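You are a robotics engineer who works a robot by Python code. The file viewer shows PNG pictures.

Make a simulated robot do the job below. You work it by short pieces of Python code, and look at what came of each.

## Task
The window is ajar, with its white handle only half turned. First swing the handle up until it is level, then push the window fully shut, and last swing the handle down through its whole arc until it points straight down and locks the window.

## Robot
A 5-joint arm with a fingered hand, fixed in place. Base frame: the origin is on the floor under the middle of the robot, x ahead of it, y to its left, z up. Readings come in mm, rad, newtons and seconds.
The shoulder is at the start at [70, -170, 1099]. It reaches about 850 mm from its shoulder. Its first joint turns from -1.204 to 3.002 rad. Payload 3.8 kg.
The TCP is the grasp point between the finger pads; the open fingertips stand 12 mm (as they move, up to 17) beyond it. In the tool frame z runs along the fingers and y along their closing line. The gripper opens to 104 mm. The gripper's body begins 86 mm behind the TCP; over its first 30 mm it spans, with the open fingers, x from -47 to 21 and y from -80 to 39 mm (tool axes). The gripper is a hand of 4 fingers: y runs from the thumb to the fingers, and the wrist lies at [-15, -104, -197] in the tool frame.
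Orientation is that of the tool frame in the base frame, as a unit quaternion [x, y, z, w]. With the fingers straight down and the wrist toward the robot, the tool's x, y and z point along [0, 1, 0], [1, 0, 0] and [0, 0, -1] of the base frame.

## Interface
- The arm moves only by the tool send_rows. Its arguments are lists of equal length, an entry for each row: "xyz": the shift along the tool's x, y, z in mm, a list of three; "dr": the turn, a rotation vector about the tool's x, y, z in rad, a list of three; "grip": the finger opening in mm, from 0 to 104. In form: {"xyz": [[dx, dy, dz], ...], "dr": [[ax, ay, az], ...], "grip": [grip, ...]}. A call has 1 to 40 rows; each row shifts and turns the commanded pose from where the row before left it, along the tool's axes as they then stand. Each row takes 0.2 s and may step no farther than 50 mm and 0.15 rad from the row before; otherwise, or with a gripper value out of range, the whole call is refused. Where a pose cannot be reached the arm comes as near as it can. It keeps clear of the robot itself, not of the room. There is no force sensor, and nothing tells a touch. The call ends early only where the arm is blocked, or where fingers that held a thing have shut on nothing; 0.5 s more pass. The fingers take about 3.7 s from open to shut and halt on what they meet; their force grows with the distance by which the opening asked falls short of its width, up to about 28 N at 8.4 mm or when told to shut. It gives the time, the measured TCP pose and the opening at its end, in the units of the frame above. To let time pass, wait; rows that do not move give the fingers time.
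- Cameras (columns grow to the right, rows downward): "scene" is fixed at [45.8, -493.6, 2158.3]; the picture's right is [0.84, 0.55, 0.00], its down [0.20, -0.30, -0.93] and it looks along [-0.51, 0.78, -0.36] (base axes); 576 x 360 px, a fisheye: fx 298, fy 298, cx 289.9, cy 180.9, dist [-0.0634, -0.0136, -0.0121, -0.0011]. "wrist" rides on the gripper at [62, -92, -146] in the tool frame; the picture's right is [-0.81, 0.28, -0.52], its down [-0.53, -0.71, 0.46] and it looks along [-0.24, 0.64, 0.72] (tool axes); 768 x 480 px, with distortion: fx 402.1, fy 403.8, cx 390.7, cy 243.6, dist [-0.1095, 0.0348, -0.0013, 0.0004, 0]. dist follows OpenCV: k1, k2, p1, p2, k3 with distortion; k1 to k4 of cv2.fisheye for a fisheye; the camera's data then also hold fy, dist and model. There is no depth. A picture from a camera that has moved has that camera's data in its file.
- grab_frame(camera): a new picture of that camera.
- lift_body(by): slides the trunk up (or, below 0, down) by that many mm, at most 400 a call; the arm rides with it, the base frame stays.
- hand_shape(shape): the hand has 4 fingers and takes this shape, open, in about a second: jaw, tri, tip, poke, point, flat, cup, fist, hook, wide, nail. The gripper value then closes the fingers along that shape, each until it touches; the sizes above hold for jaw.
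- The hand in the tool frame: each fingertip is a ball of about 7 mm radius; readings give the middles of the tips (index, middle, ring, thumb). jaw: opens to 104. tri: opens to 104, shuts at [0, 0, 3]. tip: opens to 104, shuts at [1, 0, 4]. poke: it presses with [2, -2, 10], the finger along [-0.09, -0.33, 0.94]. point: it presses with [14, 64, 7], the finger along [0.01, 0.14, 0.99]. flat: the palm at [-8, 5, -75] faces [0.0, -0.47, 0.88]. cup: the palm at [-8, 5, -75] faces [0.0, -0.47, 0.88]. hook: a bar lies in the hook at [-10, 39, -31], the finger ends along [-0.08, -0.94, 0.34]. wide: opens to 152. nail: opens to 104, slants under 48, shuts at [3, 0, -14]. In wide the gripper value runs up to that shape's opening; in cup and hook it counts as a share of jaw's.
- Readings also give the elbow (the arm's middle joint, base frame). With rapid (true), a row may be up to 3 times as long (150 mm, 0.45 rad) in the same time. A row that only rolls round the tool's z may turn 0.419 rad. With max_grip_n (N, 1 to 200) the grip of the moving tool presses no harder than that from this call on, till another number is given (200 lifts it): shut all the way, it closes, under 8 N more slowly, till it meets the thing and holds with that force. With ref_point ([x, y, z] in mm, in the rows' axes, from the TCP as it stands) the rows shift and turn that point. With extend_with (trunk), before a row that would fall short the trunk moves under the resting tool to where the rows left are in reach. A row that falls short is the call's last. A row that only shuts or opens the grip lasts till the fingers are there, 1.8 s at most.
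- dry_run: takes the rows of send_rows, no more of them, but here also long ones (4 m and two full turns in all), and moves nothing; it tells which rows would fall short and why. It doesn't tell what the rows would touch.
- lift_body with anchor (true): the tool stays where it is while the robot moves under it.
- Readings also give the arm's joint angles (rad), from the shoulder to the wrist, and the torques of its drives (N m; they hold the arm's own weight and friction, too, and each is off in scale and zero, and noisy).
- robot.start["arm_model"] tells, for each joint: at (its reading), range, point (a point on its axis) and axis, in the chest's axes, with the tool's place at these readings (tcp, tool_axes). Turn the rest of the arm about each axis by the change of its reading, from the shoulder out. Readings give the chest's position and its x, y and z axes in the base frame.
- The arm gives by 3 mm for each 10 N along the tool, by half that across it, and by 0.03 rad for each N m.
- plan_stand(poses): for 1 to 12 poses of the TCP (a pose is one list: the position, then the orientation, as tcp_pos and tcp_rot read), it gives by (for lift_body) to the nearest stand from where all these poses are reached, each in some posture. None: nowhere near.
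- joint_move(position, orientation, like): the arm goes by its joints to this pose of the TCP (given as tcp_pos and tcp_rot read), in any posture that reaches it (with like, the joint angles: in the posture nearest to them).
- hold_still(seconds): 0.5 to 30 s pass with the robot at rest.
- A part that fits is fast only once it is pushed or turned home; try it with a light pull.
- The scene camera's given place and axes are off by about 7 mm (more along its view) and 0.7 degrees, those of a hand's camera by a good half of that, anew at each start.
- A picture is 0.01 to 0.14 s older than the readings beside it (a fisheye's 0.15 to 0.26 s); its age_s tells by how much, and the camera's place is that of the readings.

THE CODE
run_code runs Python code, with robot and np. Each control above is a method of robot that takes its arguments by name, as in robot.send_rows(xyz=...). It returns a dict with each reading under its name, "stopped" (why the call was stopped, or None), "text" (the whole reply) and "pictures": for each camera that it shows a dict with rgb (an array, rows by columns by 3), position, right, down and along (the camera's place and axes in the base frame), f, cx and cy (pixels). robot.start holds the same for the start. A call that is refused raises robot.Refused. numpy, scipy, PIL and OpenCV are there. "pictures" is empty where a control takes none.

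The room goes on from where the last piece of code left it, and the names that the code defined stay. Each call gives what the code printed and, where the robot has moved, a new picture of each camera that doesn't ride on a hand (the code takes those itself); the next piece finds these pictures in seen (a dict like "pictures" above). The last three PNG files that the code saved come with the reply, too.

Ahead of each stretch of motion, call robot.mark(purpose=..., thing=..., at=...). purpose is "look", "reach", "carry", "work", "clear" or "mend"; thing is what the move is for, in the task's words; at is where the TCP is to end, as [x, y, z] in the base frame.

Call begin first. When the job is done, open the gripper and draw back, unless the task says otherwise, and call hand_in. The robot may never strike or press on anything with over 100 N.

Request:
begin()

```text
The code runs in /workdir/runs/start0.
time_s: 0.0
tcp_pos: [625.5, -275.7, 1319.3]
tcp_rot: [0.707, 0.707, 0.0, 0.0]
opening: 104.0
shape: jaw
fingertips: [[5.9, 58.1, 2.7], [-10.7, 59.0, 3.0], [-27.4, 59.1, 0.5], [0.0, -58.7, 1.9]]
joint angles: [2.215, 0.194, 0.0, 0.222, 0.0, -1.791, -0.194]
joint torques: [17.24, -1.98, -0.86, 5.49, 0.02, 0.73, 0.11]
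elbow: [323.2, -234.8, 1324.0]
trunk travel left (down, up): [-551.0, 389.0]
chest position: [0.3, 0.1, 1099.9]
chest axes: [[1.0, 0.0, -0.0001], [0.0, 1.0, 0.0002], [0.0001, -0.0002, 1.0]]
at 0 s; pictures: scene
```

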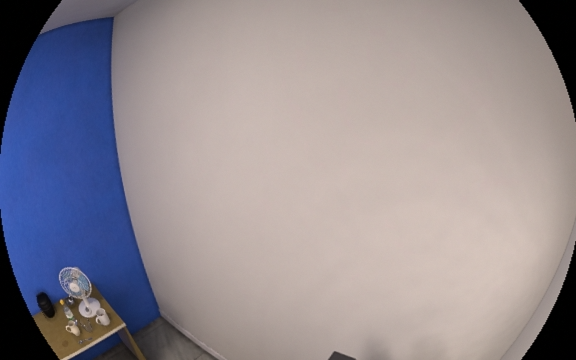

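```python
from PIL import Image
import json
print({k:v for k,v in robot.start.items() if k not in('pictures',)})
r=robot.grab_frame(camera='wrist')
print(r['text'])
p=r['pictures']['wrist']
print({k:v for k,v in p.items() if k!='rgb'})
Image.fromarray(p['rgb']).save('w0.png')
s=robot.start['pictures']['scene']
Image.fromarray(s['rgb']).resize((1152,720),Image.LANCZOS).save('s0.png')
```

```text
{'stopped': None, 'text': 'time_s: 0.0\ntcp_pos: [625.5, -275.7, 1319.3]\ntcp_rot: [0.707, 0.707, 0.0, 0.0]\nopening: 104.0\nshape: jaw\nfingertips: [[5.9, 58.1, 2.7], [-10.7, 59.0, 3.0], [-27.4, 59.1, 0.5], [0.0, -58.7, 1.9]]\njoint angles: [2.215, 0.194, 0.0, 0.222, 0.0, -1.791, -0.194]\njoint torques: [17.24, -1.98, -0.86, 5.49, 0.02, 0.73, 0.11]\nelbow: [323.2, -234.8, 1324.0]\ntrunk travel left (down, up): [-551.0, 389.0]\nchest position: [0.3, 0.1, 1099.9]\nchest axes: [[1.0, 0.0, -0.0001], [0.0, 1.0, 0.0002], [0.0001, -0.0002, 1.0]]', 'time_s': 0.0, 'tcp_pos': [625.5, -275.7, 1319.3], 'tcp_rot': [0.707, 0.707, 0.0, 0.0], 'opening': 104.0, 'shape': 'jaw', 'fingertips': [[5.9, 58.1, 2.7], [-10.7, 59.0, 3.0], [-27.4, 59.1, 0.5], [0.0, -58.7, 1.9]], 'joint angles': [2.215, 0.194, 0.0, 0.222, 0.0, -1.791, -0.194], 'joint torques': [17.24, -1.98, -0.86, 5.49, 0.02, 0.73, 0.11], 'elbow': [323.2, -234.8, 1324.0], 'trunk travel left (down, up)': [-551.0, 389.0], 'chest position': [0.3, 0.1, 1099.9], 'chest axes': [[1.0, 0.0, -0.0001], [0.0, 1.0, 0.0002], [0.0001, -0.0002, 1.0]], 'arm_model': {'at': [2.21535, 0.19408, 0.0, 0.22148, 0.0, -1.79123, -0.19408], 'range': [[-1.15192, 2.96706], [-0.40143, 2.56563], [0.0, 0.0], [0.03491, 2.51327], [0.0, 0.0], [-2.00713, 2.00713], [-3.00197, 3.00197]], 'point': [[69.9, -100.2, 0.1], [69.9, -169.4, 0.1], [149.8, -189.0, 60.2], [318.4, -234.8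, 224.0], [398.3, -253.1, 272.8], [520.4, -289.4, 417.5], [553.5, -289.4, 373.6]], 'axis': [[0.0, -1.0, 0.0002], [0.6008, -0.0001, -0.7994], [0.0, 0.0, 0.0], [-0.1541, -0.9813, -0.1157], [0.0, 0.0, 0.0], [-0.1541, -0.9813, -0.1157], [0.6018, -0.0004, -0.7987]], 'slides': [False, False, False, False, False, False, False], 'tcp': [624.8, -274.4, 220.3], 'tool_axes': [[0.0002, 1.0, -0.0003], [1.0, -0.0002, -0.0001], [-0.0001, -0.0003, -1.0]]}}
taken
{'position': array([ 533.2, -212.2, 1465.8]), 'right': array([ 0.2735, -0.8111,  0.5171]), 'down': array([-0.714 , -0.5314, -0.4558]), 'along': array([ 0.6445, -0.2445, -0.7245]), 'f': 402.1, 'cx': 390.7, 'cy': 243.6, 'fy': 403.8, 'dist': array([-0.1095,  0.0348, -0.0013,  0.0004,  0.    ]), 'model': 'radial', 'age_s': 0.03}
at 0 s; pictures: w0.png, s0.png
```

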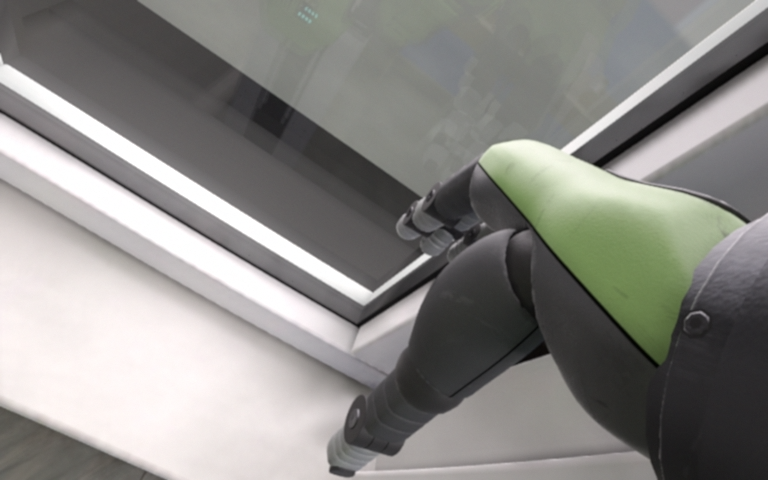

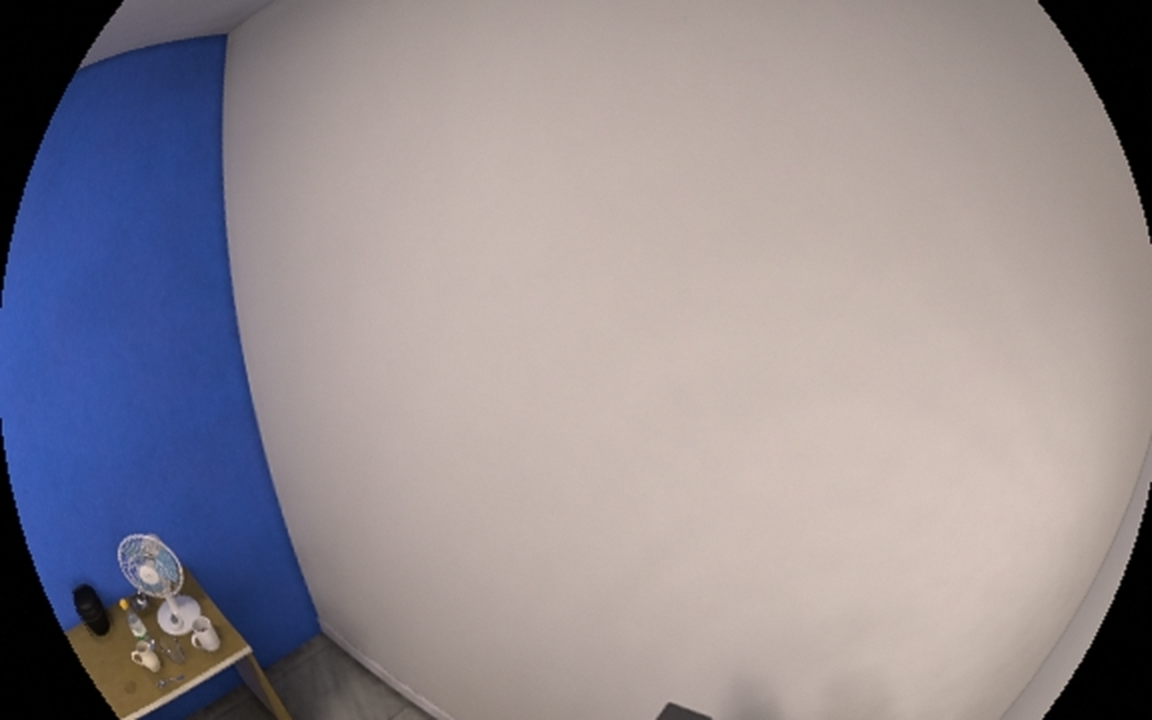

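```python
import cv2
from scipy.spatial.transform import Rotation as Rot
def KD(p):
    return np.array([[p['f'],0,p['cx']],[0,p['fy'],p['cy']],[0,0,1.]]), np.array(p['dist'],float)
def Rc(p):
    return np.stack([p['right'],p['down'],p['along']],1)
def ray(p,u,v):
    K,D=KD(p)
    x=cv2.undistortPointsIter(np.array([[[u,v]]],float),K,D,None,None,(3,100,1e-9))[0,0]
    d=Rc(p)@np.array([x[0],x[1],1.]); return d/np.linalg.norm(d)
def proj(p,P):
    K,D=KD(p)
    Q=(np.atleast_2d(P)-p['position'])@Rc(p)
    uv,_=cv2.projectPoints(Q.reshape(-1,1,3).astype(float),np.zeros(3),np.zeros(3),K,D)
    return uv.reshape(-1,2)
def virt(p,along,f=400,W=1000,H=900,up=(0,0,1)):
    a=np.array(along,float);a/=np.linalg.norm(a)
    r=np.cross(a,up);r/=np.linalg.norm(r);d=np.cross(a,r)
    uu,vv=np.meshgrid(np.arange(W)-W/2,np.arange(H)-H/2)
    dirs=uu[...,None]*r+vv[...,None]*d+f*a
    Q=dirs@Rc(p)
    x=Q[...,0]/Q[...,2];y=Q[...,1]/Q[...,2]
    k1,k2,p1,p2,k3=p['dist'];r2=x*x+y*y
    s=1+k1*r2+k2*r2*r2
    xd=x*s+2*p1*x*y+p2*(r2+2*x*x);yd=y*s+p1*(r2+2*y*y)+2*p2*x*y
    mx=xd*p['f']+p['cx'];my=yd*p['fy']+p['cy']
    mx[Q[...,2]<=0]=-10
    return cv2.remap(p['rgb'],mx.astype(np.float32),my.astype(np.float32),cv2.INTER_CUBIC)
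w0=p
Image.fromarray(virt(p,[1,-0.2,-0.7],f=350)).save('v0.png')
for n,uv in dict(corner_in=(372,293),corner_gask=(358,325),corner_sash=(351,353),leftin=(3,62),rightin=(757,0),g2=(0,112),g3=(768,48),wallfloor1=(0,405),wallfloor2=(170,480),sill=(375,472),sill2=(640,452)).items():
    print(n,ray(p,*uv).round(4))
Image.fromarray(p['rgb']).resize((1536,960),Image.LANCZOS).save('w0b.png')
```

```text
corner_in [ 0.5396 -0.2695 -0.7976]
corner_gask [ 0.4663 -0.2793 -0.8394]
corner_sash [ 0.4049 -0.2967 -0.8649]
leftin [ 0.4604  0.5674 -0.6827]
rightin [ 0.8907 -0.4512  0.0564]
g2 [ 0.4049  0.5353 -0.7412]
g3 [ 0.8531 -0.5211  0.0283]
wallfloor1 [ 0.0263  0.2524 -0.9673]
wallfloor2 [ 0.0279 -0.0771 -0.9966]
sill [ 0.1848 -0.4511 -0.8731]
sill2 [ 0.3268 -0.8139 -0.4804]
at 0 s; pictures: v0.png, w0b.png
```

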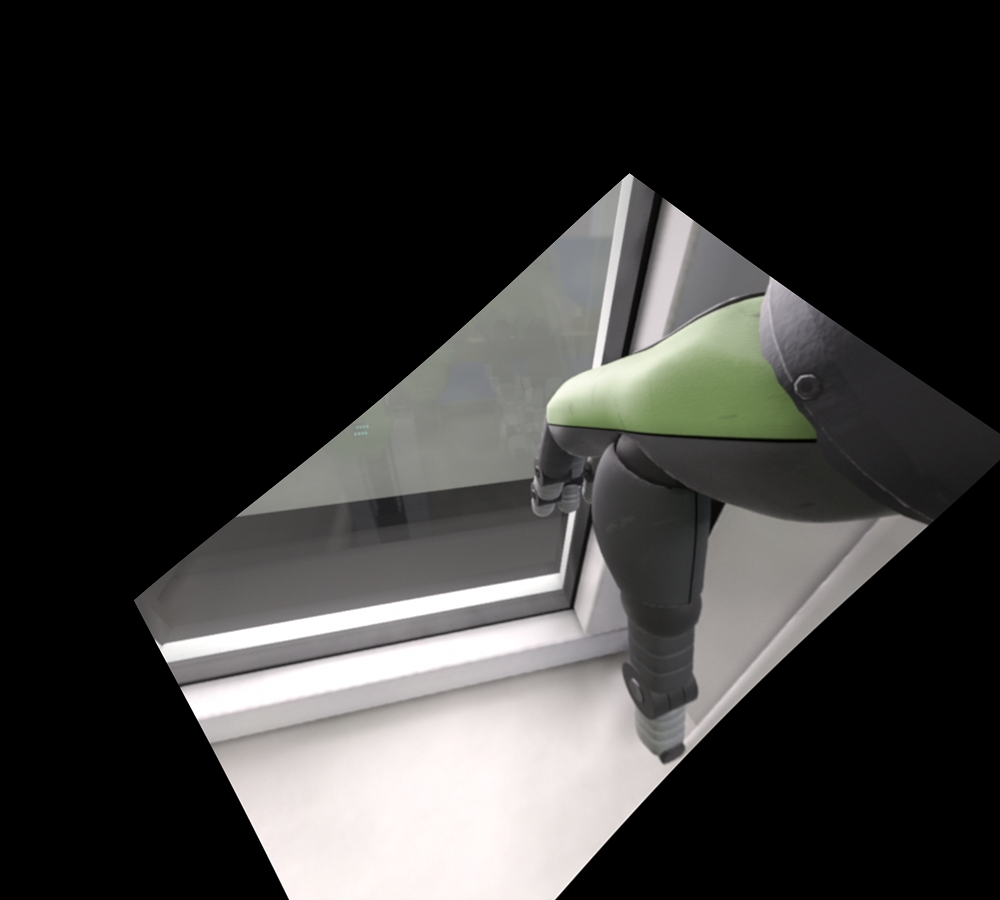

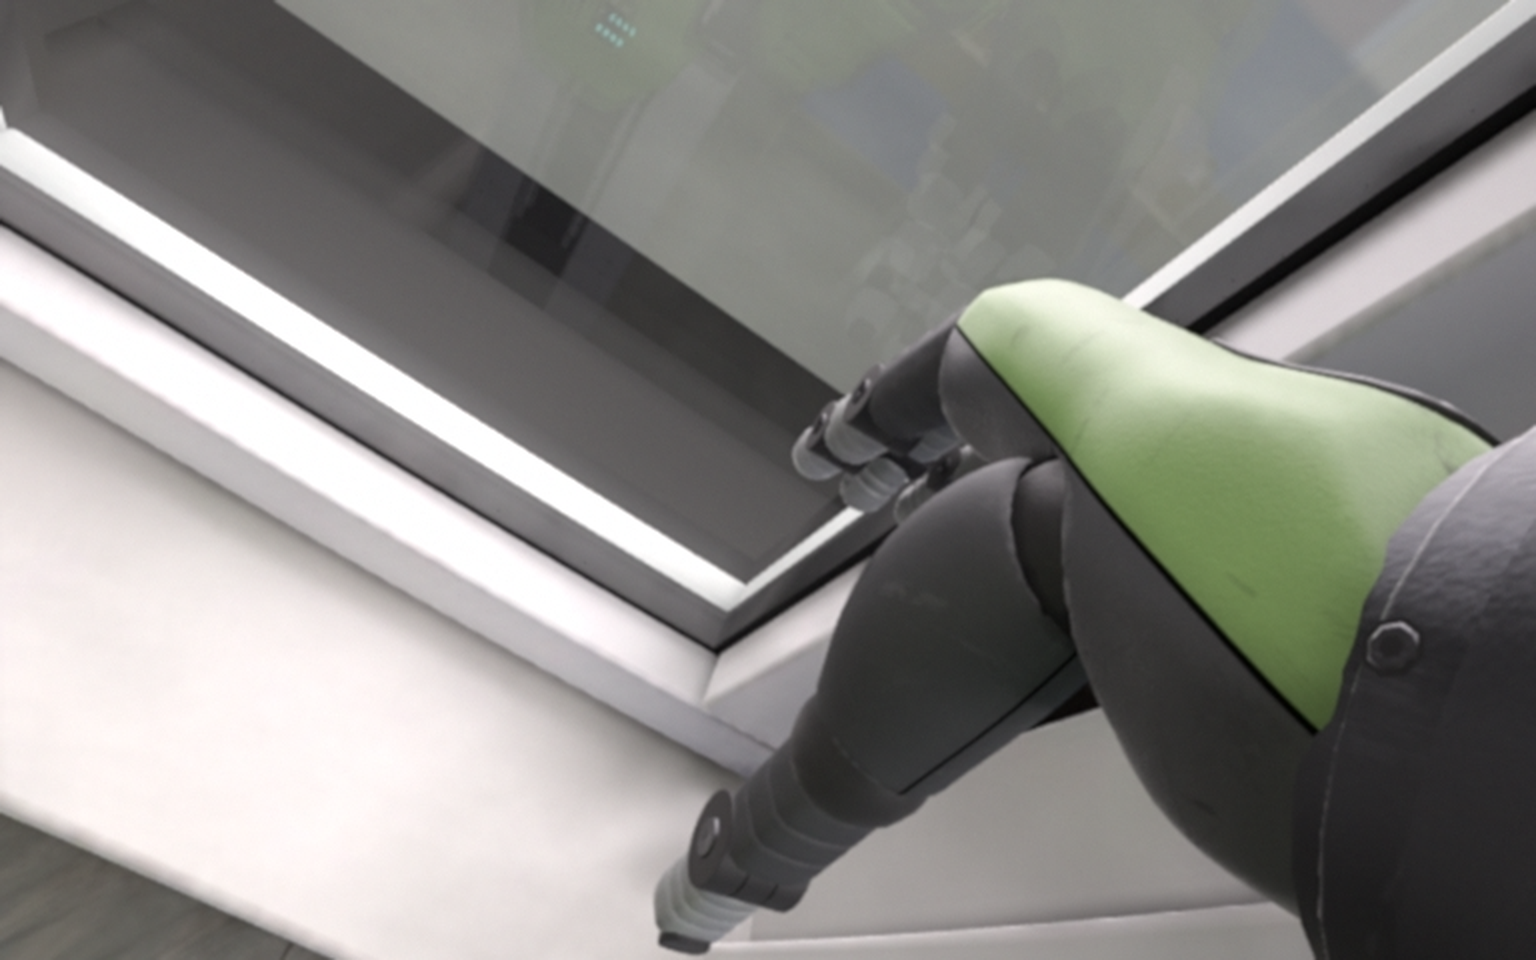

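```python
from scipy.optimize import least_squares
am=robot.start['arm_model']
AT=np.array(am['at']);PT=np.array(am['point']);AX=np.array(am['axis']);RG=np.array(am['range'])
T0=np.array(am['tcp']);R0=np.array(am['tool_axes']).T
u_,_,v_=np.linalg.svd(R0);R0=u_@v_
ACT=[0,1,3,5,6]
def full(q5):
    q=np.zeros(7);q[ACT]=q5;return q
def fk(q,chest,pts=False):
    q=np.array(q,float)
    if len(q)==5:q=full(q)
    R=np.eye(3);t=np.zeros(3);P=[]
    for i in ACT:
        a=AX[i]/np.linalg.norm(AX[i]);Ri=Rot.from_rotvec(a*(q[i]-AT[i])).as_matrix()
        P.append((R@PT[i]+t+chest,R@a))
        t=R@(PT[i]-Ri@PT[i])+t;R=R@Ri
    if pts:return R@T0+t+chest,R@R0,P
    return R@T0+t+chest,R@R0
st=robot.start
chest=np.array(st['chest position']);q0=np.array(st['joint angles'])[ACT]
print(fk(q0,chest))
HA=R0.T@AX[6];HA/=np.linalg.norm(HA);WR=R0.T@(PT[5]-T0);print(HA,WR)
def pose(r): return np.array(r['tcp_pos'],float),Rot.from_quat(r['tcp_rot']).as_matrix()
def rows_from(p0,R0_,poses):
    xyz=[];dr=[];p,R=p0,R0_
    for P,Q in poses:
        xyz.append((R.T@(P-p)).round(3).tolist());dr.append(Rot.from_matrix(R.T@Q).as_rotvec().round(5).tolist());p,R=P,Q
    return xyz,dr
def ik_w(w,pitch,roll,chest,q):
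    # wrist position, pitch of the hand axis, roll (tool x elevation)
    def f(q):
        P,R=fk(q,chest);a=R@HA
        l=np.cross([0,0,1],a);l/=np.linalg.norm(l);u=np.cross(a,l)
        return np.r_[P+R@WR-w,200*(np.arcsin(a[2])-pitch),200*(np.arctan2(R[:,0]@u,R[:,0]@l)-roll)]
    s=least_squares(f,np.clip(q,RG[ACT,0]+1e-3,RG[ACT,1]-1e-3),bounds=(RG[ACT,0],RG[ACT,1]));return s.x,np.linalg.norm(s.fun)
P,R=fk(q0,chest);wst=P+R@WR
q1,e=ik_w(np.array([320,-190,1330.]),0.0,0,chest,np.array([1.5,0.05,1.8,-1.6,0]))
print(q1,e)
N=14
ss=lambda t:t*t*(3-2*t)
poses=[]
for k in range(1,N+1):
    t=ss(k/N); q=q0+(q1-q0)*t
    P,R,J=fk(q,chest,True);poses.append((P,R))
    print(k,P.round(),'tip',(P+R@[0,74,11]).round(),'elbow',J[2][0].round(),'wrist',J[3][0].round())
xyz,dr=rows_from(*pose(st),poses)
print(np.linalg.norm(xyz,axis=1).max(),np.linalg.norm(dr,axis=1).max())
print(robot.dry_run(xyz=xyz,dr=dr,grip=[104]*N)['text'])
```

```text
(array([ 625.22912408, -274.27962339, 1320.19409566]), array([[ 2.86850145e-04,  9.99999918e-01,  2.85918974e-04],
       [ 9.99999873e-01, -2.86731344e-04, -4.15458407e-04],
       [-4.15376391e-04,  2.86038112e-04, -9.99999873e-01]]))
[-4.00293362e-05  6.01854306e-01  7.98605906e-01] [ -15.08003943 -104.41671125 -197.18504716]
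[ 1.36159398  0.1049181   2.19608812 -1.98817412  0.0217259 ] 8.795328455342972e-14
1 [ 627. -274. 1322.] tip [ 702. -275. 1312.] elbow [ 322. -234. 1321.] wrist [ 520. -288. 1518.]
2 [ 633. -274. 1326.] tip [ 708. -275. 1319.] elbow [ 329. -233. 1312.] wrist [ 519. -285. 1518.]
3 [ 640. -273. 1333.] tip [ 715. -276. 1330.] elbow [ 341. -231. 1298.] wrist [ 515. -280. 1518.]
4 [ 647. -270. 1339.] tip [ 721. -274. 1341.] elbow [ 354. -229. 1279.] wrist [ 508. -272. 1515.]
5 [ 650. -265. 1344.] tip [ 724. -271. 1353.] elbow [ 368. -226. 1256.] wrist [ 497. -263. 1508.]
6 [ 648. -258. 1347.] tip [ 721. -264. 1363.] elbow [ 381. -223. 1230.] wrist [ 481. -251. 1495.]
7 [ 641. -249. 1346.] tip [ 712. -256. 1369.] elbow [ 392. -220. 1201.] wrist [ 460. -239. 1477.]
8 [ 629. -239. 1342.] tip [ 697. -245. 1372.] elbow [ 400. -217. 1172.] wrist [ 436. -227. 1454.]
9 [ 612. -228. 1335.] tip [ 677. -235. 1371.] elbow [ 405. -214. 1143.] wrist [ 410. -216. 1428.]
10 [ 593. -218. 1325.] tip [ 655. -224. 1366.] elbow [ 408. -211. 1116.] wrist [ 383. -206. 1400.]
11 [ 574. -210. 1314.] tip [ 632. -216. 1360.] elbow [ 409. -208. 1093.] wrist [ 358. -199. 1373.]
12 [ 557. -203. 1304.] tip [ 612. -209. 1354.] elbow [ 408. -206. 1075.] wrist [ 338. -194. 1351.]
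13 [ 545. -199. 1297.] tip [ 599. -205. 1349.] elbow [ 407. -205. 1063.] wrist [ 325. -191. 1336.]
14 [ 541. -198. 1295.] tip [ 594. -203. 1347.] elbow [ 407. -205. 1059.] wrist [ 320. -190. 1330.]
23.802480753064376 0.0995897168386375
every row is in reach
fingertips at the last pose, as now bent (base frame): [[578.0, -194.0, 1339.0], [578.0, -211.0, 1339.0], [573.0, -228.0, 1342.0], [507.0, -193.0, 1246.0]]
at 0 s; pictures: scene
```

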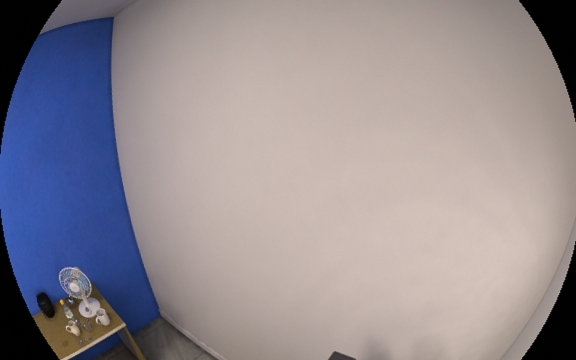

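```python
def angs(R):
    a=R@HA;l=np.cross([0,0,1],a);l/=np.linalg.norm(l);u=np.cross(a,l)
    return np.arcsin(a[2]),np.arctan2(R[:,0]@u,R[:,0]@l),np.arctan2(a[1],a[0])
def ik_p(pt,pitch,roll,chest,q,ref=np.zeros(3)):
    def f(q):
        P,R=fk(q,chest);pi,ro,_=angs(R)
        return np.r_[P+R@ref-pt,200*(pi-pitch),200*((ro-roll+np.pi)%(2*np.pi)-np.pi)]
    s=least_squares(f,np.clip(q,RG[ACT,0]+1e-3,RG[ACT,1]-1e-3),bounds=(RG[ACT,0],RG[ACT,1]));return s.x,np.linalg.norm(s.fun)
P0,Rs=fk(q0,chest);pi0,ro0,_=angs(Rs)
P1=np.array([548,-205,1295.])
N=12;q=q0.copy();poses=[]
for k in range(1,N+1):
    t=ss(k/N)
    q,e=ik_p(P0+(P1-P0)*t,pi0*(1-t),0,chest,q)
    P,R,J=fk(q,chest,True);poses.append((P,R))
    print(k,q.round(2),round(e,2),P.round(),'tip',(P+R@[0,74,11]).round(),'elbow',J[2][0].round())
xyz,dr=rows_from(*pose(st),poses)
print(np.linalg.norm(xyz,axis=1).max(),np.linalg.norm(dr,axis=1).max())
d=robot.dry_run(xyz=xyz,dr=dr,grip=[104]*N)['text'];print(d)
if d.startswith('every row'):
    robot.mark(purpose='look',thing='window handle',at=P1.tolist())
    r=robot.send_rows(xyz=xyz,dr=dr,grip=[104]*N);print(r['text'])
    cmd=poses[-1]
    w1=robot.grab_frame(camera='wrist')['pictures']['wrist']
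    Image.fromarray(w1['rgb']).resize((1536,960),Image.LANCZOS).save('w1.png')
    Image.fromarray(virt(w1,[1,0,0],f=350)).save('v1.png')
    print({k:v for k,v in w1.items() if k!='rgb'})
```

```text
1 [ 2.09  0.19  0.49 -1.92 -0.15] 0.0 [ 624. -273. 1320.] tip [ 698. -276. 1310.] elbow [ 344. -233. 1292.]
2 [ 1.99  0.19  0.73 -2.01 -0.11] 0.51 [ 620. -269. 1319.] tip [ 694. -275. 1313.] elbow [ 363. -232. 1263.]
3 [ 1.94  0.18  0.84 -2.01 -0.1 ] 12.39 [ 624. -265. 1322.] tip [ 698. -273. 1320.] elbow [ 370. -230. 1250.]
4 [ 1.85  0.17  1.04 -2.01 -0.07] 24.12 [ 627. -260. 1322.] tip [ 701. -269. 1329.] elbow [ 383. -227. 1222.]
5 [ 1.71  0.17  1.35 -2.01 -0.03] 29.89 [ 623. -252. 1317.] tip [ 694. -263. 1336.] elbow [ 397. -225. 1177.]
6 [ 1.6   0.16  1.59 -2.01 -0.01] 28.12 [ 609. -243. 1310.] tip [ 677. -253. 1339.] elbow [ 404. -224. 1140.]
7 [ 1.53  0.15  1.78 -2.01  0.  ] 22.0 [ 593. -233. 1305.] tip [ 658. -243. 1341.] elbow [ 407. -221. 1114.]
8 [ 1.47  0.14  1.92 -2.01  0.01] 14.01 [ 578. -224. 1301.] tip [ 639. -233. 1343.] elbow [ 407. -218. 1096.]
9 [ 1.43  0.14  2.02 -2.01  0.02] 5.83 [ 564. -216. 1299.] tip [ 623. -224. 1344.] elbow [ 407. -215. 1082.]
10 [ 1.4   0.13  2.1  -2.    0.02] 0.0 [ 554. -210. 1297.] tip [ 610. -217. 1346.] elbow [ 407. -212. 1072.]
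11 [ 1.37  0.12  2.15 -1.97  0.02] 0.0 [ 550. -206. 1295.] tip [ 603. -213. 1347.] elbow [ 406. -211. 1061.]
12 [ 1.35  0.12  2.17 -1.96  0.03] 0.0 [ 548. -205. 1295.] tip [ 601. -211. 1347.] elbow [ 406. -210. 1057.]
19.339884720442363 0.16515261124184502
every row is in reach
fingertips at the last pose, as now bent (base frame): [[585.0, -202.0, 1339.0], [585.0, -219.0, 1339.0], [579.0, -236.0, 1342.0], [514.0, -200.0, 1246.0]]
Traceback (most recent call last):
  File "code4", line 22, in <module>
    r=robot.send_rows(xyz=xyz,dr=dr,grip=[104]*N);print(r['text'])
Refused: row 5 steps farther than a row can; nothing moved
at 0 s; pictures: scene
```

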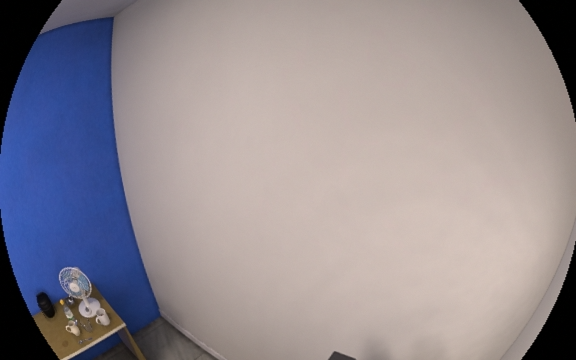

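```python
q1,e=ik_p(P1,0,0,chest,q)
N=12;poses=[]
for k in range(1,N+1):
    t=ss(k/N); q=q0+(q1-q0)*t
    q[3]=q0[3]+(-1.975-q0[3])*(1-(1-min(1,t*3))**2)+(q1[3]+1.975)*t**3
    P,R,J=fk(q,chest,True);poses.append((P,R))
    print(k,q.round(2),P.round(),'tip',(P+R@[0,74,11]).round(),'elbow',J[2][0].round())
xyz,dr=rows_from(*pose(st),poses)
print(np.linalg.norm(xyz,axis=1).max(),np.linalg.norm(dr,axis=1).max())
d=robot.dry_run(xyz=xyz,dr=dr,grip=[104]*N)['text'];print(d)
if d.startswith('every row') and max((P+R@[0,74,11])[0] for P,R in poses)<710:
    robot.mark(purpose='look',thing='window handle',at=P1.tolist())
    r=robot.send_rows(xyz=xyz,dr=dr,grip=[104]*N);print(r['text'])
    cmd=poses[-1]
    w1=robot.grab_frame(camera='wrist')['pictures']['wrist']
    Image.fromarray(w1['rgb']).resize((1536,960),Image.LANCZOS).save('w1.png')
    Image.fromarray(virt(w1,[1,0,0],f=350)).save('v1.png')
    print({k:v for k,v in w1.items() if k!='rgb'})
```

```text
1 [ 2.2   0.19  0.26 -1.81 -0.19] [ 625. -274. 1321.] tip [ 699. -274. 1310.] elbow [ 323. -234. 1320.]
2 [ 2.15  0.19  0.37 -1.86 -0.18] [ 624. -272. 1321.] tip [ 699. -273. 1311.] elbow [ 333. -233. 1308.]
3 [ 2.08  0.18  0.53 -1.92 -0.16] [ 625. -269. 1322.] tip [ 699. -272. 1314.] elbow [ 347. -231. 1289.]
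4 [ 1.99  0.18  0.73 -1.97 -0.14] [ 628. -265. 1323.] tip [ 703. -270. 1320.] elbow [ 363. -228. 1264.]
5 [ 1.89  0.17  0.96 -1.97 -0.11] [ 633. -260. 1326.] tip [ 707. -266. 1332.] elbow [ 379. -226. 1234.]
6 [ 1.78  0.16  1.2  -1.97 -0.08] [ 632. -252. 1327.] tip [ 704. -259. 1343.] elbow [ 392. -223. 1200.]
7 [ 1.68  0.15  1.44 -1.97 -0.06] [ 623. -242. 1325.] tip [ 692. -250. 1350.] elbow [ 401. -220. 1166.]
8 [ 1.58  0.14  1.67 -1.97 -0.03] [ 607. -231. 1319.] tip [ 673. -239. 1354.] elbow [ 406. -217. 1132.]
9 [ 1.49  0.13  1.87 -1.97 -0.01] [ 587. -221. 1311.] tip [ 649. -228. 1354.] elbow [ 408. -214. 1102.]
10 [ 1.42  0.13  2.03 -1.96  0.01] [ 568. -213. 1303.] tip [ 625. -219. 1351.] elbow [ 408. -212. 1078.]
11 [ 1.37  0.12  2.13 -1.96  0.02] [ 554. -207. 1297.] tip [ 608. -213. 1349.] elbow [ 406. -211. 1062.]
12 [ 1.35  0.12  2.17 -1.96  0.03] [ 548. -205. 1295.] tip [ 601. -211. 1347.] elbow [ 406. -210. 1057.]
23.30922866591685 0.13855285128787498
every row is in reach
fingertips at the last pose, as now bent (base frame): [[585.0, -202.0, 1339.0], [585.0, -220.0, 1339.0], [579.0, -236.0, 1342.0], [514.0, -200.0, 1246.0]]
time_s: 2.9
tcp_pos: [546.2, -205.6, 1295.3]
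tcp_rot: [0.669, 0.595, 0.297, 0.333]
opening: 104.0
shape: jaw
fingertips: [[5.9, 58.1, 2.7], [-10.7, 59.0, 3.0], [-27.4, 59.1, 0.5], [0.0, -58.7, 1.9]]
joint angles: [1.358, 0.119, 0.0, 2.175, 0.0, -1.963, 0.026]
joint torques: [15.83, 1.05, -0.34, 1.01, -0.05, 1.21, 0.15]
elbow: [407.6, -211.9, 1057.1]
joints allow a turn about the tool's z of: [0.0, 0.0]
trunk travel left (down, up): [-551.0, 389.0]
chest position: [0.2, 0.2, 1099.9]
chest axes: [[1.0, 0.0, 0.0], [0.0, 1.0, 0.0001], [0.0, -0.0001, 1.0]]
{'position': array([ 383.2, -121.7, 1308.8]), 'right': array([-0.3409, -0.7774,  0.5285]), 'down': array([-0.1267, -0.5191, -0.8453]), 'along': array([ 0.9315, -0.3552,  0.0786]), 'f': 402.1, 'cx': 390.7, 'cy': 243.6, 'fy': 403.8, 'dist': array([-0.1095,  0.0348, -0.0013,  0.0004,  0.    ]), 'model': 'radial', 'age_s': 0.051}
at 3 s; pictures: scene, w1.png, v1.png
```

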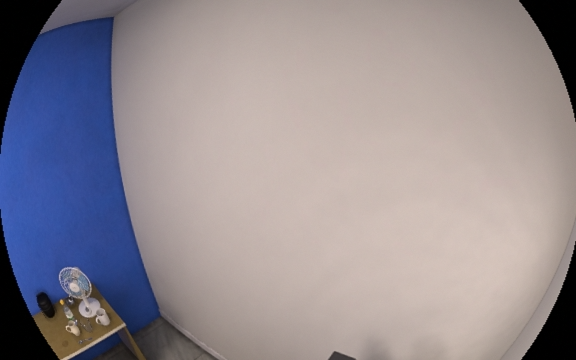

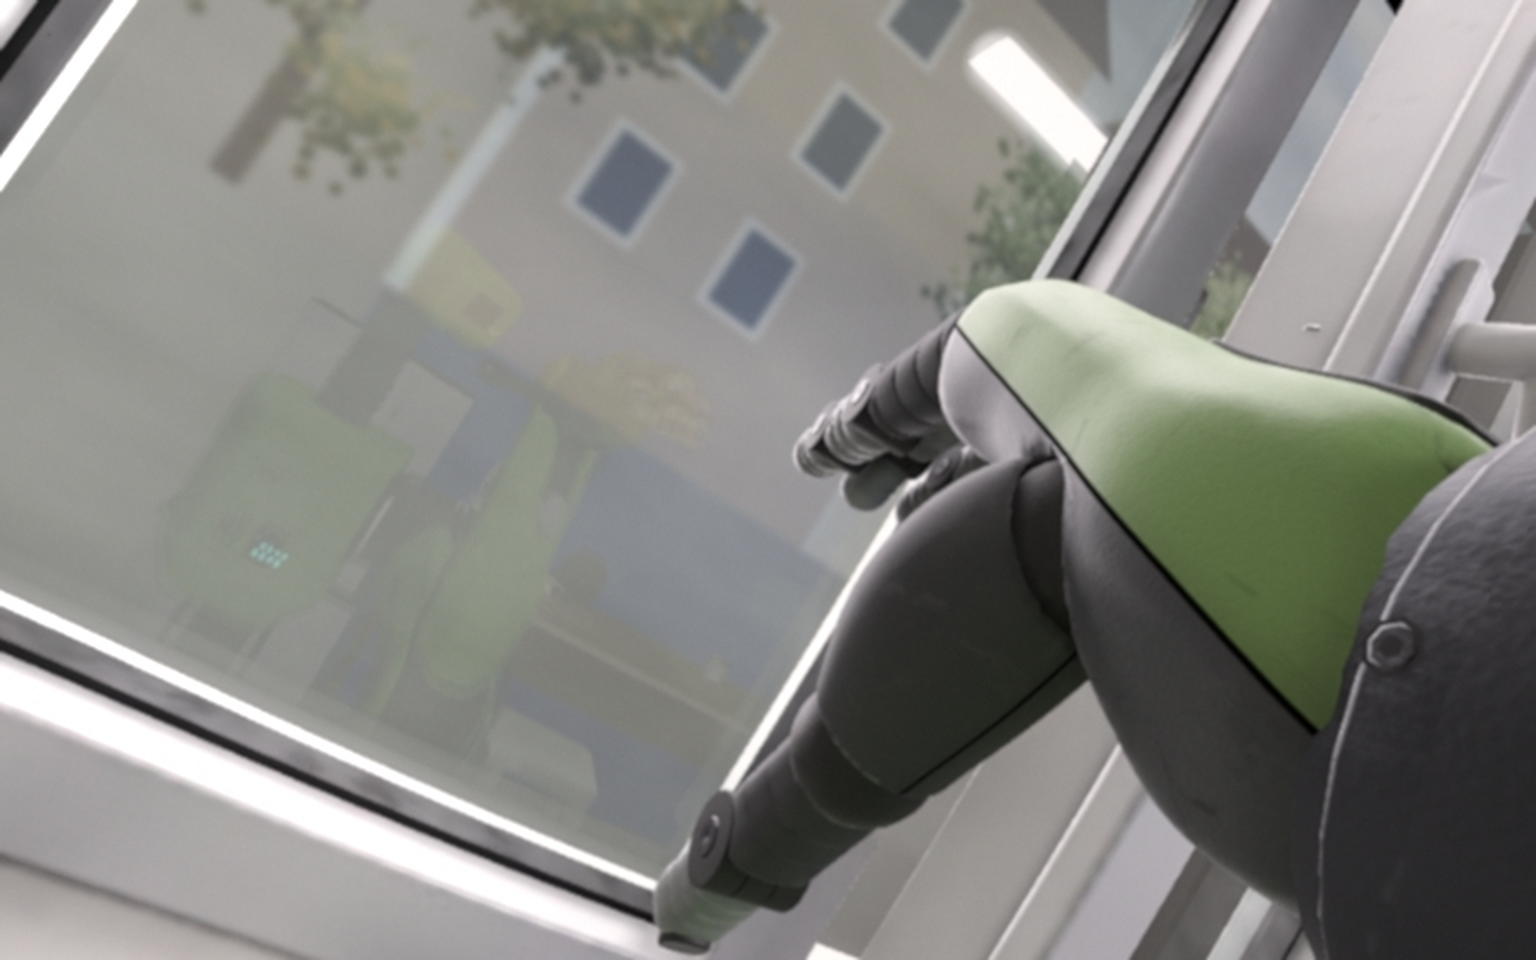

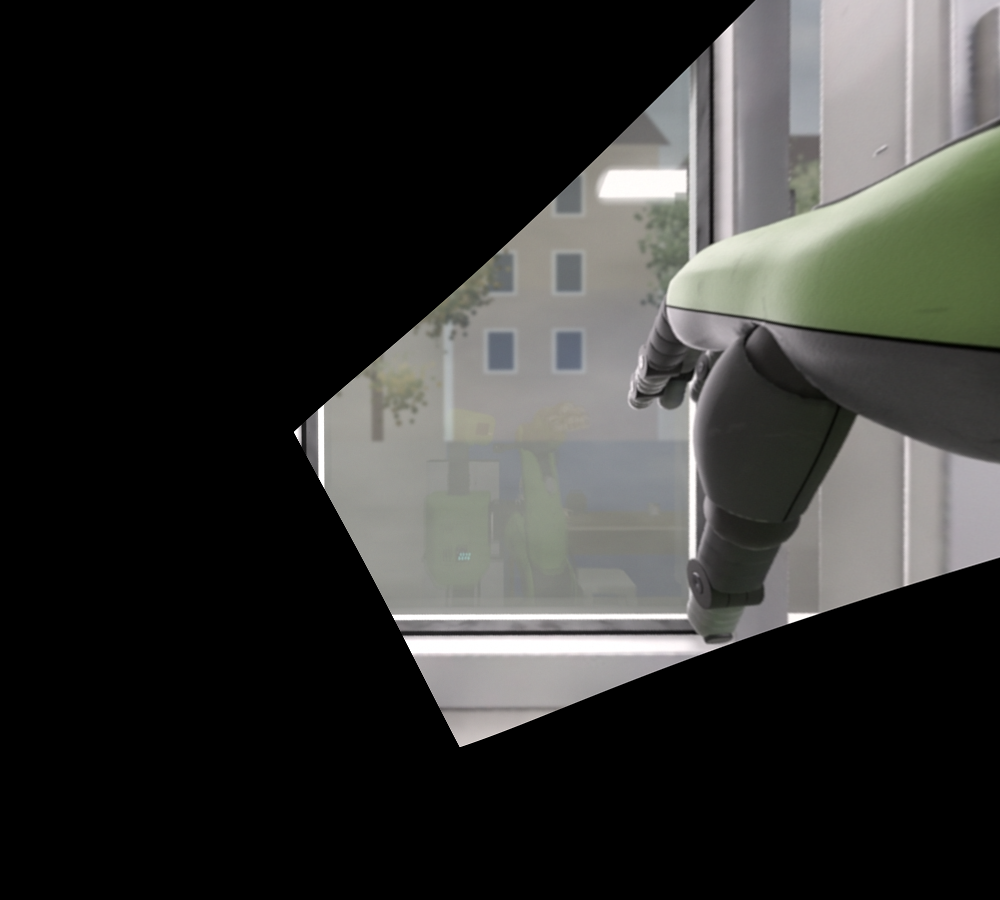

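```python
def crop(p,u0,v0,u1,v1,s,name,grid=20):
    from PIL import ImageDraw
    im=Image.fromarray(p['rgb'] if isinstance(p,dict) else p).crop((u0,v0,u1,v1)).resize(((u1-u0)*s,(v1-v0)*s),Image.BICUBIC)
    d=ImageDraw.Draw(im)
    for u in range((u0//grid+1)*grid,u1,grid):
        x=(u-u0+.5)*s;d.line([x,0,x,10],fill='red');d.text((x+2,10),str(u),fill='red')
    for v in range((v0//grid+1)*grid,v1,grid):
        y=(v-v0+.5)*s;d.line([0,y,10,y],fill='red');d.text((12,y-5),str(v),fill='red')
    im.save(name);return im
crop(w1,560,0,768,240,5,'c1.png')
def vline(pa,uva,pb,uvb):
    a=ray(pa,*uva)[:2];b=ray(pb,*uvb)[:2]
    t=np.linalg.solve(np.c_[a,-b],(pb['position']-pa['position'])[:2]);return pa['position'][:2]+t[0]*a
print(vline(w0,(500,462),w1,(710,92)),vline(w0,(400,471),w1,(520,436)))
d=ray(w1,727,174);print(d,[ (w1['position']+d*(x-w1['position'][0])/d[0]).round() for x in (570,580,590)])
```

```text
[ 600.95026003 -376.18180895] [ 596.68469374 -367.90623477]
[ 0.47955183 -0.70561862  0.52166311] [array([ 570., -397., 1512.]), array([ 580., -411., 1523.]), array([ 590., -426., 1534.])]
at 3 s; pictures: c1.png
```

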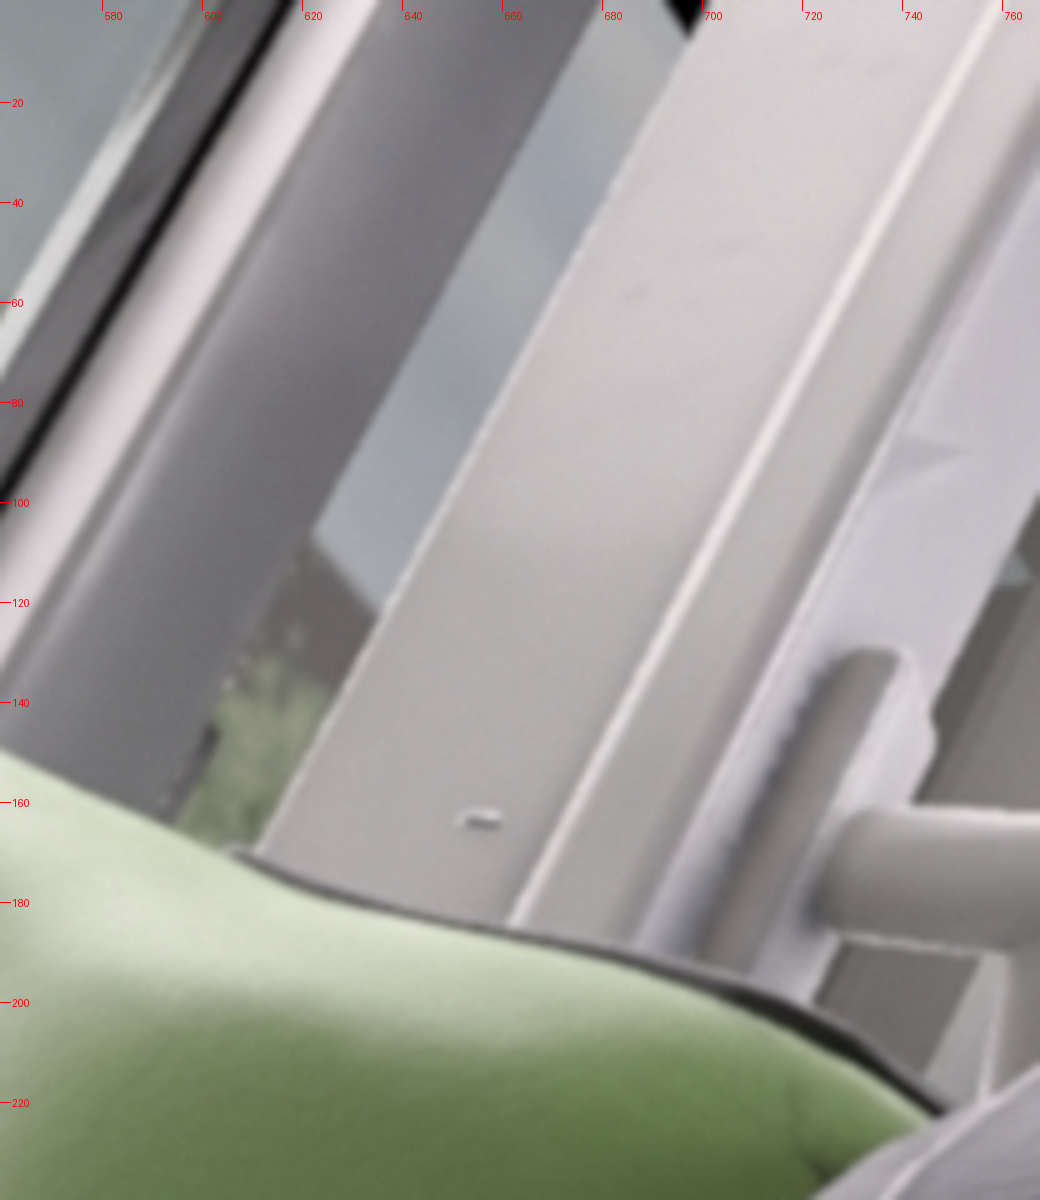

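```python
G=dict(hinge=np.array([680,-880.]),L=489,so=45,z=1515)
def lever(th,ph,rad,G=G,dn=0):
    n=np.array([np.cos(th),np.sin(th),0]);s=np.array([-np.sin(th),np.cos(th),0])
    c=np.r_[G['hinge'],G['z']]+G['L']*s-(G['so']-dn)*n
    d=-np.cos(ph)*s+np.sin(ph)*np.array([0,0,-1.])
    return c+rad*d,np.stack([-d,np.cross(n,-d),n],1)
def ik6(P,R,chest,q,wr=(1,1,1),ref=np.zeros(3)):
    def f(q):
        p,r=fk(q,chest)
        return np.r_[(p+r@ref-P)*1.0,Rot.from_matrix(R.T@r).as_rotvec()*np.array(wr)*3]
    s=least_squares(f,np.clip(q,RG[ACT,0]+1e-3,RG[ACT,1]-1e-3),bounds=(RG[ACT,0],RG[ACT,1]))
    p,r=fk(s.x,chest)
    return s.x,np.linalg.norm(p+r@ref-P),np.degrees(Rot.from_matrix(R.T@r).as_rotvec())
D=np.radians
path=[(12,45),(12,22),(12,0),(0,0),(0,30),(0,60),(0,90)]
for lift in (0,150,250,320,385):
    ch=chest+[0,0,lift];print('lift',lift)
    q=np.array([1.0,0.6,1.5,-0.8,0.])
    for th,ph in path:
        P,R=lever(D(th),D(ph),85)
        q,e,o=ik6(P,R,ch,q)
        print('  ',th,ph,P.round(),q.round(2),round(e,1),o.round(),'elbow',fk(q,ch,True)[2][2][0].round())
```

```text
lift 0
   12 45 [ 547. -470. 1455.] [ 1.33  0.75  1.76 -1.05  1.26] 0.0 [-18.  -5.   4.] elbow [ 318. -401. 1069.]
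   12 22 [ 551. -488. 1483.] [ 1.27  0.82  1.59 -0.51  1.13] 0.0 [-24.  -6.   5.] elbow [ 299. -419. 1061.]
   12 0 [ 552. -494. 1515.] [ 1.36  0.77  1.43 -0.24  0.84] 0.0 [-27. -17.  13.] elbow [ 314. -406. 1079.]
   0 0 [ 635. -476. 1515.] [ 1.57  0.54  1.24 -0.51  0.33] 0.0 [ -9. -18.  13.] elbow [ 362. -343. 1130.]
   0 30 [ 635. -465. 1472.] [ 1.48  0.57  1.4  -0.75  0.78] 0.0 [-6. -5.  4.] elbow [ 358. -352. 1102.]
   0 60 [ 635. -434. 1441.] [ 1.47  0.53  1.51 -1.12  1.17] 0.0 [ 3.  1. -1.] elbow [ 365. -341. 1101.]
   0 90 [ 635. -391. 1430.] [ 1.56  0.43  1.52 -1.48  1.57] 0.0 [12.  1. -1.] elbow [ 378. -312. 1127.]
lift 150
   12 45 [ 547. -470. 1455.] [ 0.44  1.57  1.99 -0.8   2.34] 0.0 [-4. -5.  3.] elbow [  98. -509. 1261.]
   12 22 [ 551. -488. 1483.] [ 0.5   1.57  1.81 -0.45  1.98] 0.0 [ 1. -9.  5.] elbow [  97. -509. 1263.]
   12 0 [ 552. -494. 1515.] [0.76 1.27 1.55 0.09 1.4 ] 0.0 [-8. -4.  2.] elbow [ 162. -493. 1197.]
   0 0 [ 635. -476. 1515.] [ 1.03  0.8   1.49 -0.18  0.77] 0.0 [-11.  -8.   6.] elbow [ 287. -414. 1153.]
   0 30 [ 635. -465. 1472.] [ 0.94  0.82  1.67 -0.57  1.19] 0.0 [-2. -1.  0.] elbow [ 274. -418. 1138.]
   0 60 [ 635. -434. 1441.] [ 0.98  0.71  1.82 -1.05  1.51] 0.0 [ 4.  0. -0.] elbow [ 300. -391. 1131.]
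   0 90 [ 635. -391. 1430.] [ 1.11  0.55  1.88 -1.49  1.8 ] 0.0 [ 8. -1.  0.] elbow [ 343. -346. 1147.]
lift 250
   12 45 [ 547. -470. 1455.] [ 0.26  1.55  2.15 -1.16  2.38] 0.0 [ -6. -18.  11.] elbow [ 101. -509. 1351.]
   12 22 [ 551. -488. 1483.] [ 0.34  1.54  2.06 -1.03  1.97] 0.0 [  2. -27.  15.] elbow [ 101. -509. 1351.]
   12 0 [ 552. -494. 1515.] [ 0.41  1.55  2.   -0.85  1.6 ] 0.0 [ 12. -31.  16.] elbow [ 100. -509. 1355.]
   0 0 [ 635. -476. 1515.] [ 0.73  0.98  1.54 -0.02  0.98] 0.0 [-3. -2.  1.] elbow [ 218. -451. 1228.]
   0 30 [ 635. -465. 1472.] [ 0.64  0.99  1.74 -0.48  1.43] 0.0 [ 7. -0. -0.] elbow [ 204. -454. 1218.]
   0 60 [ 635. -434. 1441.] [ 0.67  0.84  1.91 -0.95  1.74] 0.0 [ 9. -2.  1.] elbow [ 234. -422. 1191.]
   0 90 [ 635. -391. 1430.] [ 0.8   0.63  1.99 -1.38  1.99] 0.0 [ 8. -2.  1.] elbow [ 289. -368. 1180.]
lift 320
   12 45 [ 547. -470. 1455.] [ 0.09  1.58  2.19 -1.25  2.47] 0.0 [ -3. -24.  15.] elbow [ 100. -509. 1425.]
   12 22 [ 551. -488. 1483.] [ 0.19  1.56  2.12 -1.16  2.04] 0.0 [  6. -33.  19.] elbow [ 100. -509. 1421.]
   12 0 [ 552. -494. 1515.] [ 0.28  1.55  2.08 -1.05  1.61] 0.0 [ 18. -38.  19.] elbow [ 101. -509. 1420.]
   0 0 [ 635. -476. 1515.] [0.55 1.07 1.53 0.11 1.07] 0.0 [ 4.  3. -2.] elbow [ 181. -466. 1295.]
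   0 30 [ 635. -465. 1472.] [ 0.46  1.07  1.77 -0.46  1.54] 0.0 [14. -2.  1.] elbow [ 169. -467. 1287.]
   0 60 [ 635. -434. 1441.] [ 0.49  0.9   1.92 -0.89  1.86] 0.0 [13. -5.  3.] elbow [ 196. -435. 1248.]
   0 90 [ 635. -391. 1430.] [ 0.61  0.67  2.02 -1.28  2.11] 0.0 [10. -4.  3.] elbow [ 246. -381. 1219.]
lift 385
   12 45 [ 547. -470. 1455.] [-0.06  1.58  2.19 -1.25  2.54] 0.0 [  1. -28.  18.] elbow [ 100. -509. 1488.]
   12 22 [ 551. -488. 1483.] [ 0.04  1.57  2.14 -1.21  2.11] 0.0 [ 11. -37.  22.] elbow [ 100. -509. 1486.]
   12 0 [ 552. -494. 1515.] [ 0.15  1.55  2.11 -1.13  1.65] 0.0 [ 25. -41.  21.] elbow [ 101. -509. 1482.]
   0 0 [ 635. -476. 1515.] [0.44 1.06 1.43 0.33 1.06] 0.0 [ 6.  8. -5.] elbow [ 168. -466. 1348.]
   0 30 [ 635. -465. 1472.] [ 0.32  1.1   1.76 -0.42  1.59] 0.0 [20. -4.  2.] elbow [ 148. -471. 1347.]
   0 60 [ 635. -434. 1441.] [ 0.36  0.92  1.91 -0.82  1.93] 0.0 [17. -7.  4.] elbow [ 170. -439. 1302.]
   0 90 [ 635. -391. 1430.] [ 0.45  0.7   2.01 -1.17  2.2 ] 0.0 [11. -7.  4.] elbow [ 210. -388. 1264.]
at 3 s; pictures: none, as the robot has not moved
```

```python
for lift in (0,60,100,130):
    ch=chest+[0,0,lift];print('lift',lift)
    q=np.array([1.0,0.6,1.5,-0.8,0.])
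    for dn in (-110,-80,-50):
        P,R=lever(D(12),D(45),85,dn=dn)
        q,e,o=ik6(P,R,ch,np.array([1.0,0.6,1.5,-0.8,0.]))
        print('  pre',dn,P.round(),q.round(2),round(e,1),o.round(),'elbow',fk(q,ch,True)[2][2][0].round())
    for th,ph in path:
        P,R=lever(D(th),D(ph),85)
        q,e,o=ik6(P,R,ch,np.array([1.0,0.6,1.5,-0.8,0.]))
        print('  ',th,ph,P.round(),q.round(2),round(e,1),o.round(),'elbow',fk(q,ch,True)[2][2][0].round())
    for pt in ([470,-300,1400],[470,-350,1440]):
        q,e,o=ik6(np.array(pt),lever(0,D(30),0)[1],ch,np.array([1.0,0.6,1.5,-0.8,0.]))
        print('  via',pt,q.round(2),round(e,1),o.round())
```

```text
lift 0
  pre -110 [ 439. -493. 1455.] [ 0.72  1.68  1.99 -0.91  2.35] 0.0 [-22.   1.  -1.] elbow [  68. -507. 1148.]
  pre -80 [ 469. -486. 1455.] [ 0.62  1.78  1.86 -0.62  2.5 ] 0.0 [-12.   5.  -3.] elbow [  53. -501. 1175.]
  pre -50 [ 498. -480. 1455.] [ 1.1   1.04  1.86 -0.81  1.65] 0.0 [-22.   5.  -2.] elbow [ 236. -463. 1049.]
   12 45 [ 547. -470. 1455.] [ 1.33  0.75  1.76 -1.05  1.26] 0.0 [-18.  -5.   4.] elbow [ 318. -401. 1069.]
   12 22 [ 551. -488. 1483.] [ 1.27  0.82  1.59 -0.51  1.13] 0.0 [-24.  -6.   5.] elbow [ 299. -419. 1061.]
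   12 0 [ 552. -494. 1515.] [ 1.36  0.77  1.43 -0.24  0.84] 0.0 [-27. -17.  13.] elbow [ 314. -406. 1079.]
   0 0 [ 635. -476. 1515.] [ 1.57  0.54  1.24 -0.51  0.33] 0.0 [ -9. -18.  13.] elbow [ 362. -343. 1130.]
   0 30 [ 635. -465. 1472.] [ 1.48  0.57  1.4  -0.75  0.78] 0.0 [-6. -5.  4.] elbow [ 358. -352. 1102.]
   0 60 [ 635. -434. 1441.] [ 1.47  0.53  1.51 -1.12  1.17] 0.0 [ 3.  1. -1.] elbow [ 365. -341. 1101.]
   0 90 [ 635. -391. 1430.] [ 1.56  0.43  1.52 -1.48  1.57] 0.0 [12.  1. -1.] elbow [ 378. -312. 1127.]
  via [470, -300, 1400] [ 1.27  0.53  2.35 -1.54  0.83] 0.0 [-2. -2.  1.]
  via [470, -350, 1440] [ 1.37  0.61  2.2  -1.47  0.84] 0.0 [-5. -5.  3.]
lift 60
  pre -110 [ 439. -493. 1455.] [ 0.74  1.54  2.16 -1.29  2.16] 0.0 [-27.  -9.   5.] elbow [  99. -509. 1173.]
  pre -80 [ 469. -486. 1455.] [ 0.65  1.61  2.08 -1.08  2.28] 0.0 [-21.  -5.   3.] elbow [  87. -509. 1187.]
  pre -50 [ 498. -480. 1455.] [ 0.57  1.67  1.97 -0.81  2.4 ] 0.0 [-12.  -1.   0.] elbow [  76. -507. 1206.]
   12 45 [ 547. -470. 1455.] [ 0.93  1.06  1.84 -0.68  1.73] 0.0 [-15.   5.  -3.] elbow [ 222. -465. 1084.]
   12 22 [ 551. -488. 1483.] [ 1.    1.04  1.63 -0.3   1.43] 0.0 [-18.  -0.   1.] elbow [ 231. -462. 1092.]
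   12 0 [ 552. -494. 1515.] [ 1.13  0.94  1.49 -0.07  1.07] 0.0 [-24. -11.   8.] elbow [ 263. -444. 1101.]
   0 0 [ 635. -476. 1515.] [ 1.33  0.64  1.39 -0.37  0.52] 0.0 [-12. -15.  11.] elbow [ 342. -371. 1125.]
   0 30 [ 635. -465. 1472.] [ 1.25  0.66  1.54 -0.69  0.94] 0.0 [-6. -3.  2.] elbow [ 334. -378. 1105.]
   0 60 [ 635. -434. 1441.] [ 1.27  0.6   1.67 -1.11  1.3 ] 0.0 [ 3.  1. -1.] elbow [ 348. -360. 1106.]
   0 90 [ 635. -391. 1430.] [ 1.38  0.48  1.69 -1.51  1.65] 0.0 [10.  0. -0.] elbow [ 372. -325. 1132.]
  via [470, -300, 1400] [ 1.02  0.7   2.49 -1.44  1.06] 0.0 [-2. -1.  1.]
  via [470, -350, 1440] [ 1.06  0.85  2.35 -1.33  1.17] 0.0 [-7. -2.  2.]
lift 100
  pre -110 [ 439. -493. 1455.] [ 0.7   1.51  2.23 -1.47  2.12] 0.0 [-27. -16.   9.] elbow [ 107. -508. 1203.]
  pre -80 [ 469. -486. 1455.] [ 0.62  1.56  2.17 -1.28  2.23] 0.0 [-22. -12.   7.] elbow [  97. -509. 1213.]
  pre -50 [ 498. -480. 1455.] [ 0.55  1.6   2.08 -1.06  2.31] 0.0 [-16.  -7.   4.] elbow [  91. -509. 1223.]
   12 45 [ 547. -470. 1455.] [ 0.67  1.33  1.85 -0.52  2.07] 0.0 [-6.  6. -4.] elbow [ 143. -499. 1156.]
   12 22 [ 551. -488. 1483.] [ 0.82  1.21  1.66 -0.22  1.63] 0.0 [-11.   1.  -0.] elbow [ 177. -487. 1140.]
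   12 0 [ 552. -494. 1515.] [0.97 1.07 1.52 0.   1.21] 0.0 [-18.  -8.   5.] elbow [ 221. -467. 1133.]
   0 0 [ 635. -476. 1515.] [ 1.19  0.71  1.45 -0.28  0.64] 0.0 [-13. -12.   9.] elbow [ 320. -391. 1132.]
   0 30 [ 635. -465. 1472.] [ 1.11  0.73  1.61 -0.63  1.05] 0.0 [-5. -2.  2.] elbow [ 310. -396. 1115.]
   0 60 [ 635. -434. 1441.] [ 1.14  0.65  1.75 -1.09  1.39] 0.0 [ 3.  1. -0.] elbow [ 329. -374. 1114.]
   0 90 [ 635. -391. 1430.] [ 1.26  0.51  1.78 -1.51  1.72] 0.0 [ 9. -0. -0.] elbow [ 362. -334. 1137.]
  via [470, -300, 1400] [ 1.14  0.55  2.51 -1.84  0.85] 0.0 [  9. -11.   5.]
  via [470, -350, 1440] [ 0.44  1.9   2.4  -1.15  2.36] 0.0 [ 2. -0.  0.]
lift 130
  pre -110 [ 439. -493. 1455.] [ 0.64  1.51  2.28 -1.58  2.14] 0.0 [-28. -20.  12.] elbow [ 106. -508. 1231.]
  pre -80 [ 469. -486. 1455.] [ 0.57  1.55  2.22 -1.41  2.23] 0.0 [-23. -16.   9.] elbow [ 100. -509. 1239.]
  pre -50 [ 498. -480. 1455.] [ 0.52  1.57  2.14 -1.2   2.3 ] 0.0 [-17. -11.   7.] elbow [  96. -509. 1245.]
   12 45 [ 547. -470. 1455.] [ 0.45  1.6   1.92 -0.65  2.37] 0.0 [-2. -2.  1.] elbow [  93. -509. 1251.]
   12 22 [ 551. -488. 1483.] [ 0.65  1.4   1.68 -0.18  1.83] 0.0 [-2.  0. -0.] elbow [ 129. -504. 1201.]
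   12 0 [ 552. -494. 1515.] [0.85 1.18 1.54 0.05 1.32] 0.0 [-13.  -6.   4.] elbow [ 186. -484. 1168.]
   0 0 [ 635. -476. 1515.] [ 1.09  0.77  1.48 -0.22  0.72] 0.0 [-12. -10.   7.] elbow [ 301. -405. 1143.]
   0 30 [ 635. -465. 1472.] [ 1.01  0.79  1.65 -0.59  1.13] 0.0 [-4. -1.  1.] elbow [ 289. -410. 1127.]
   0 60 [ 635. -434. 1441.] [ 1.04  0.69  1.8  -1.07  1.46] 0.0 [ 4.  0. -0.] elbow [ 312. -384. 1123.]
   0 90 [ 635. -391. 1430.] [ 1.17  0.53  1.84 -1.5   1.77] 0.0 [ 9. -0.  0.] elbow [ 351. -341. 1142.]
  via [470, -300, 1400] [ 1.18  0.51  2.51 -2.01  0.63] 0.2 [ 17. -19.  -0.]
  via [470, -350, 1440] [ 0.6   1.44  2.46 -1.21  1.87] 0.0 [ 1. -1.  1.]
at 3 s; pictures: none, as the robot has not moved
```

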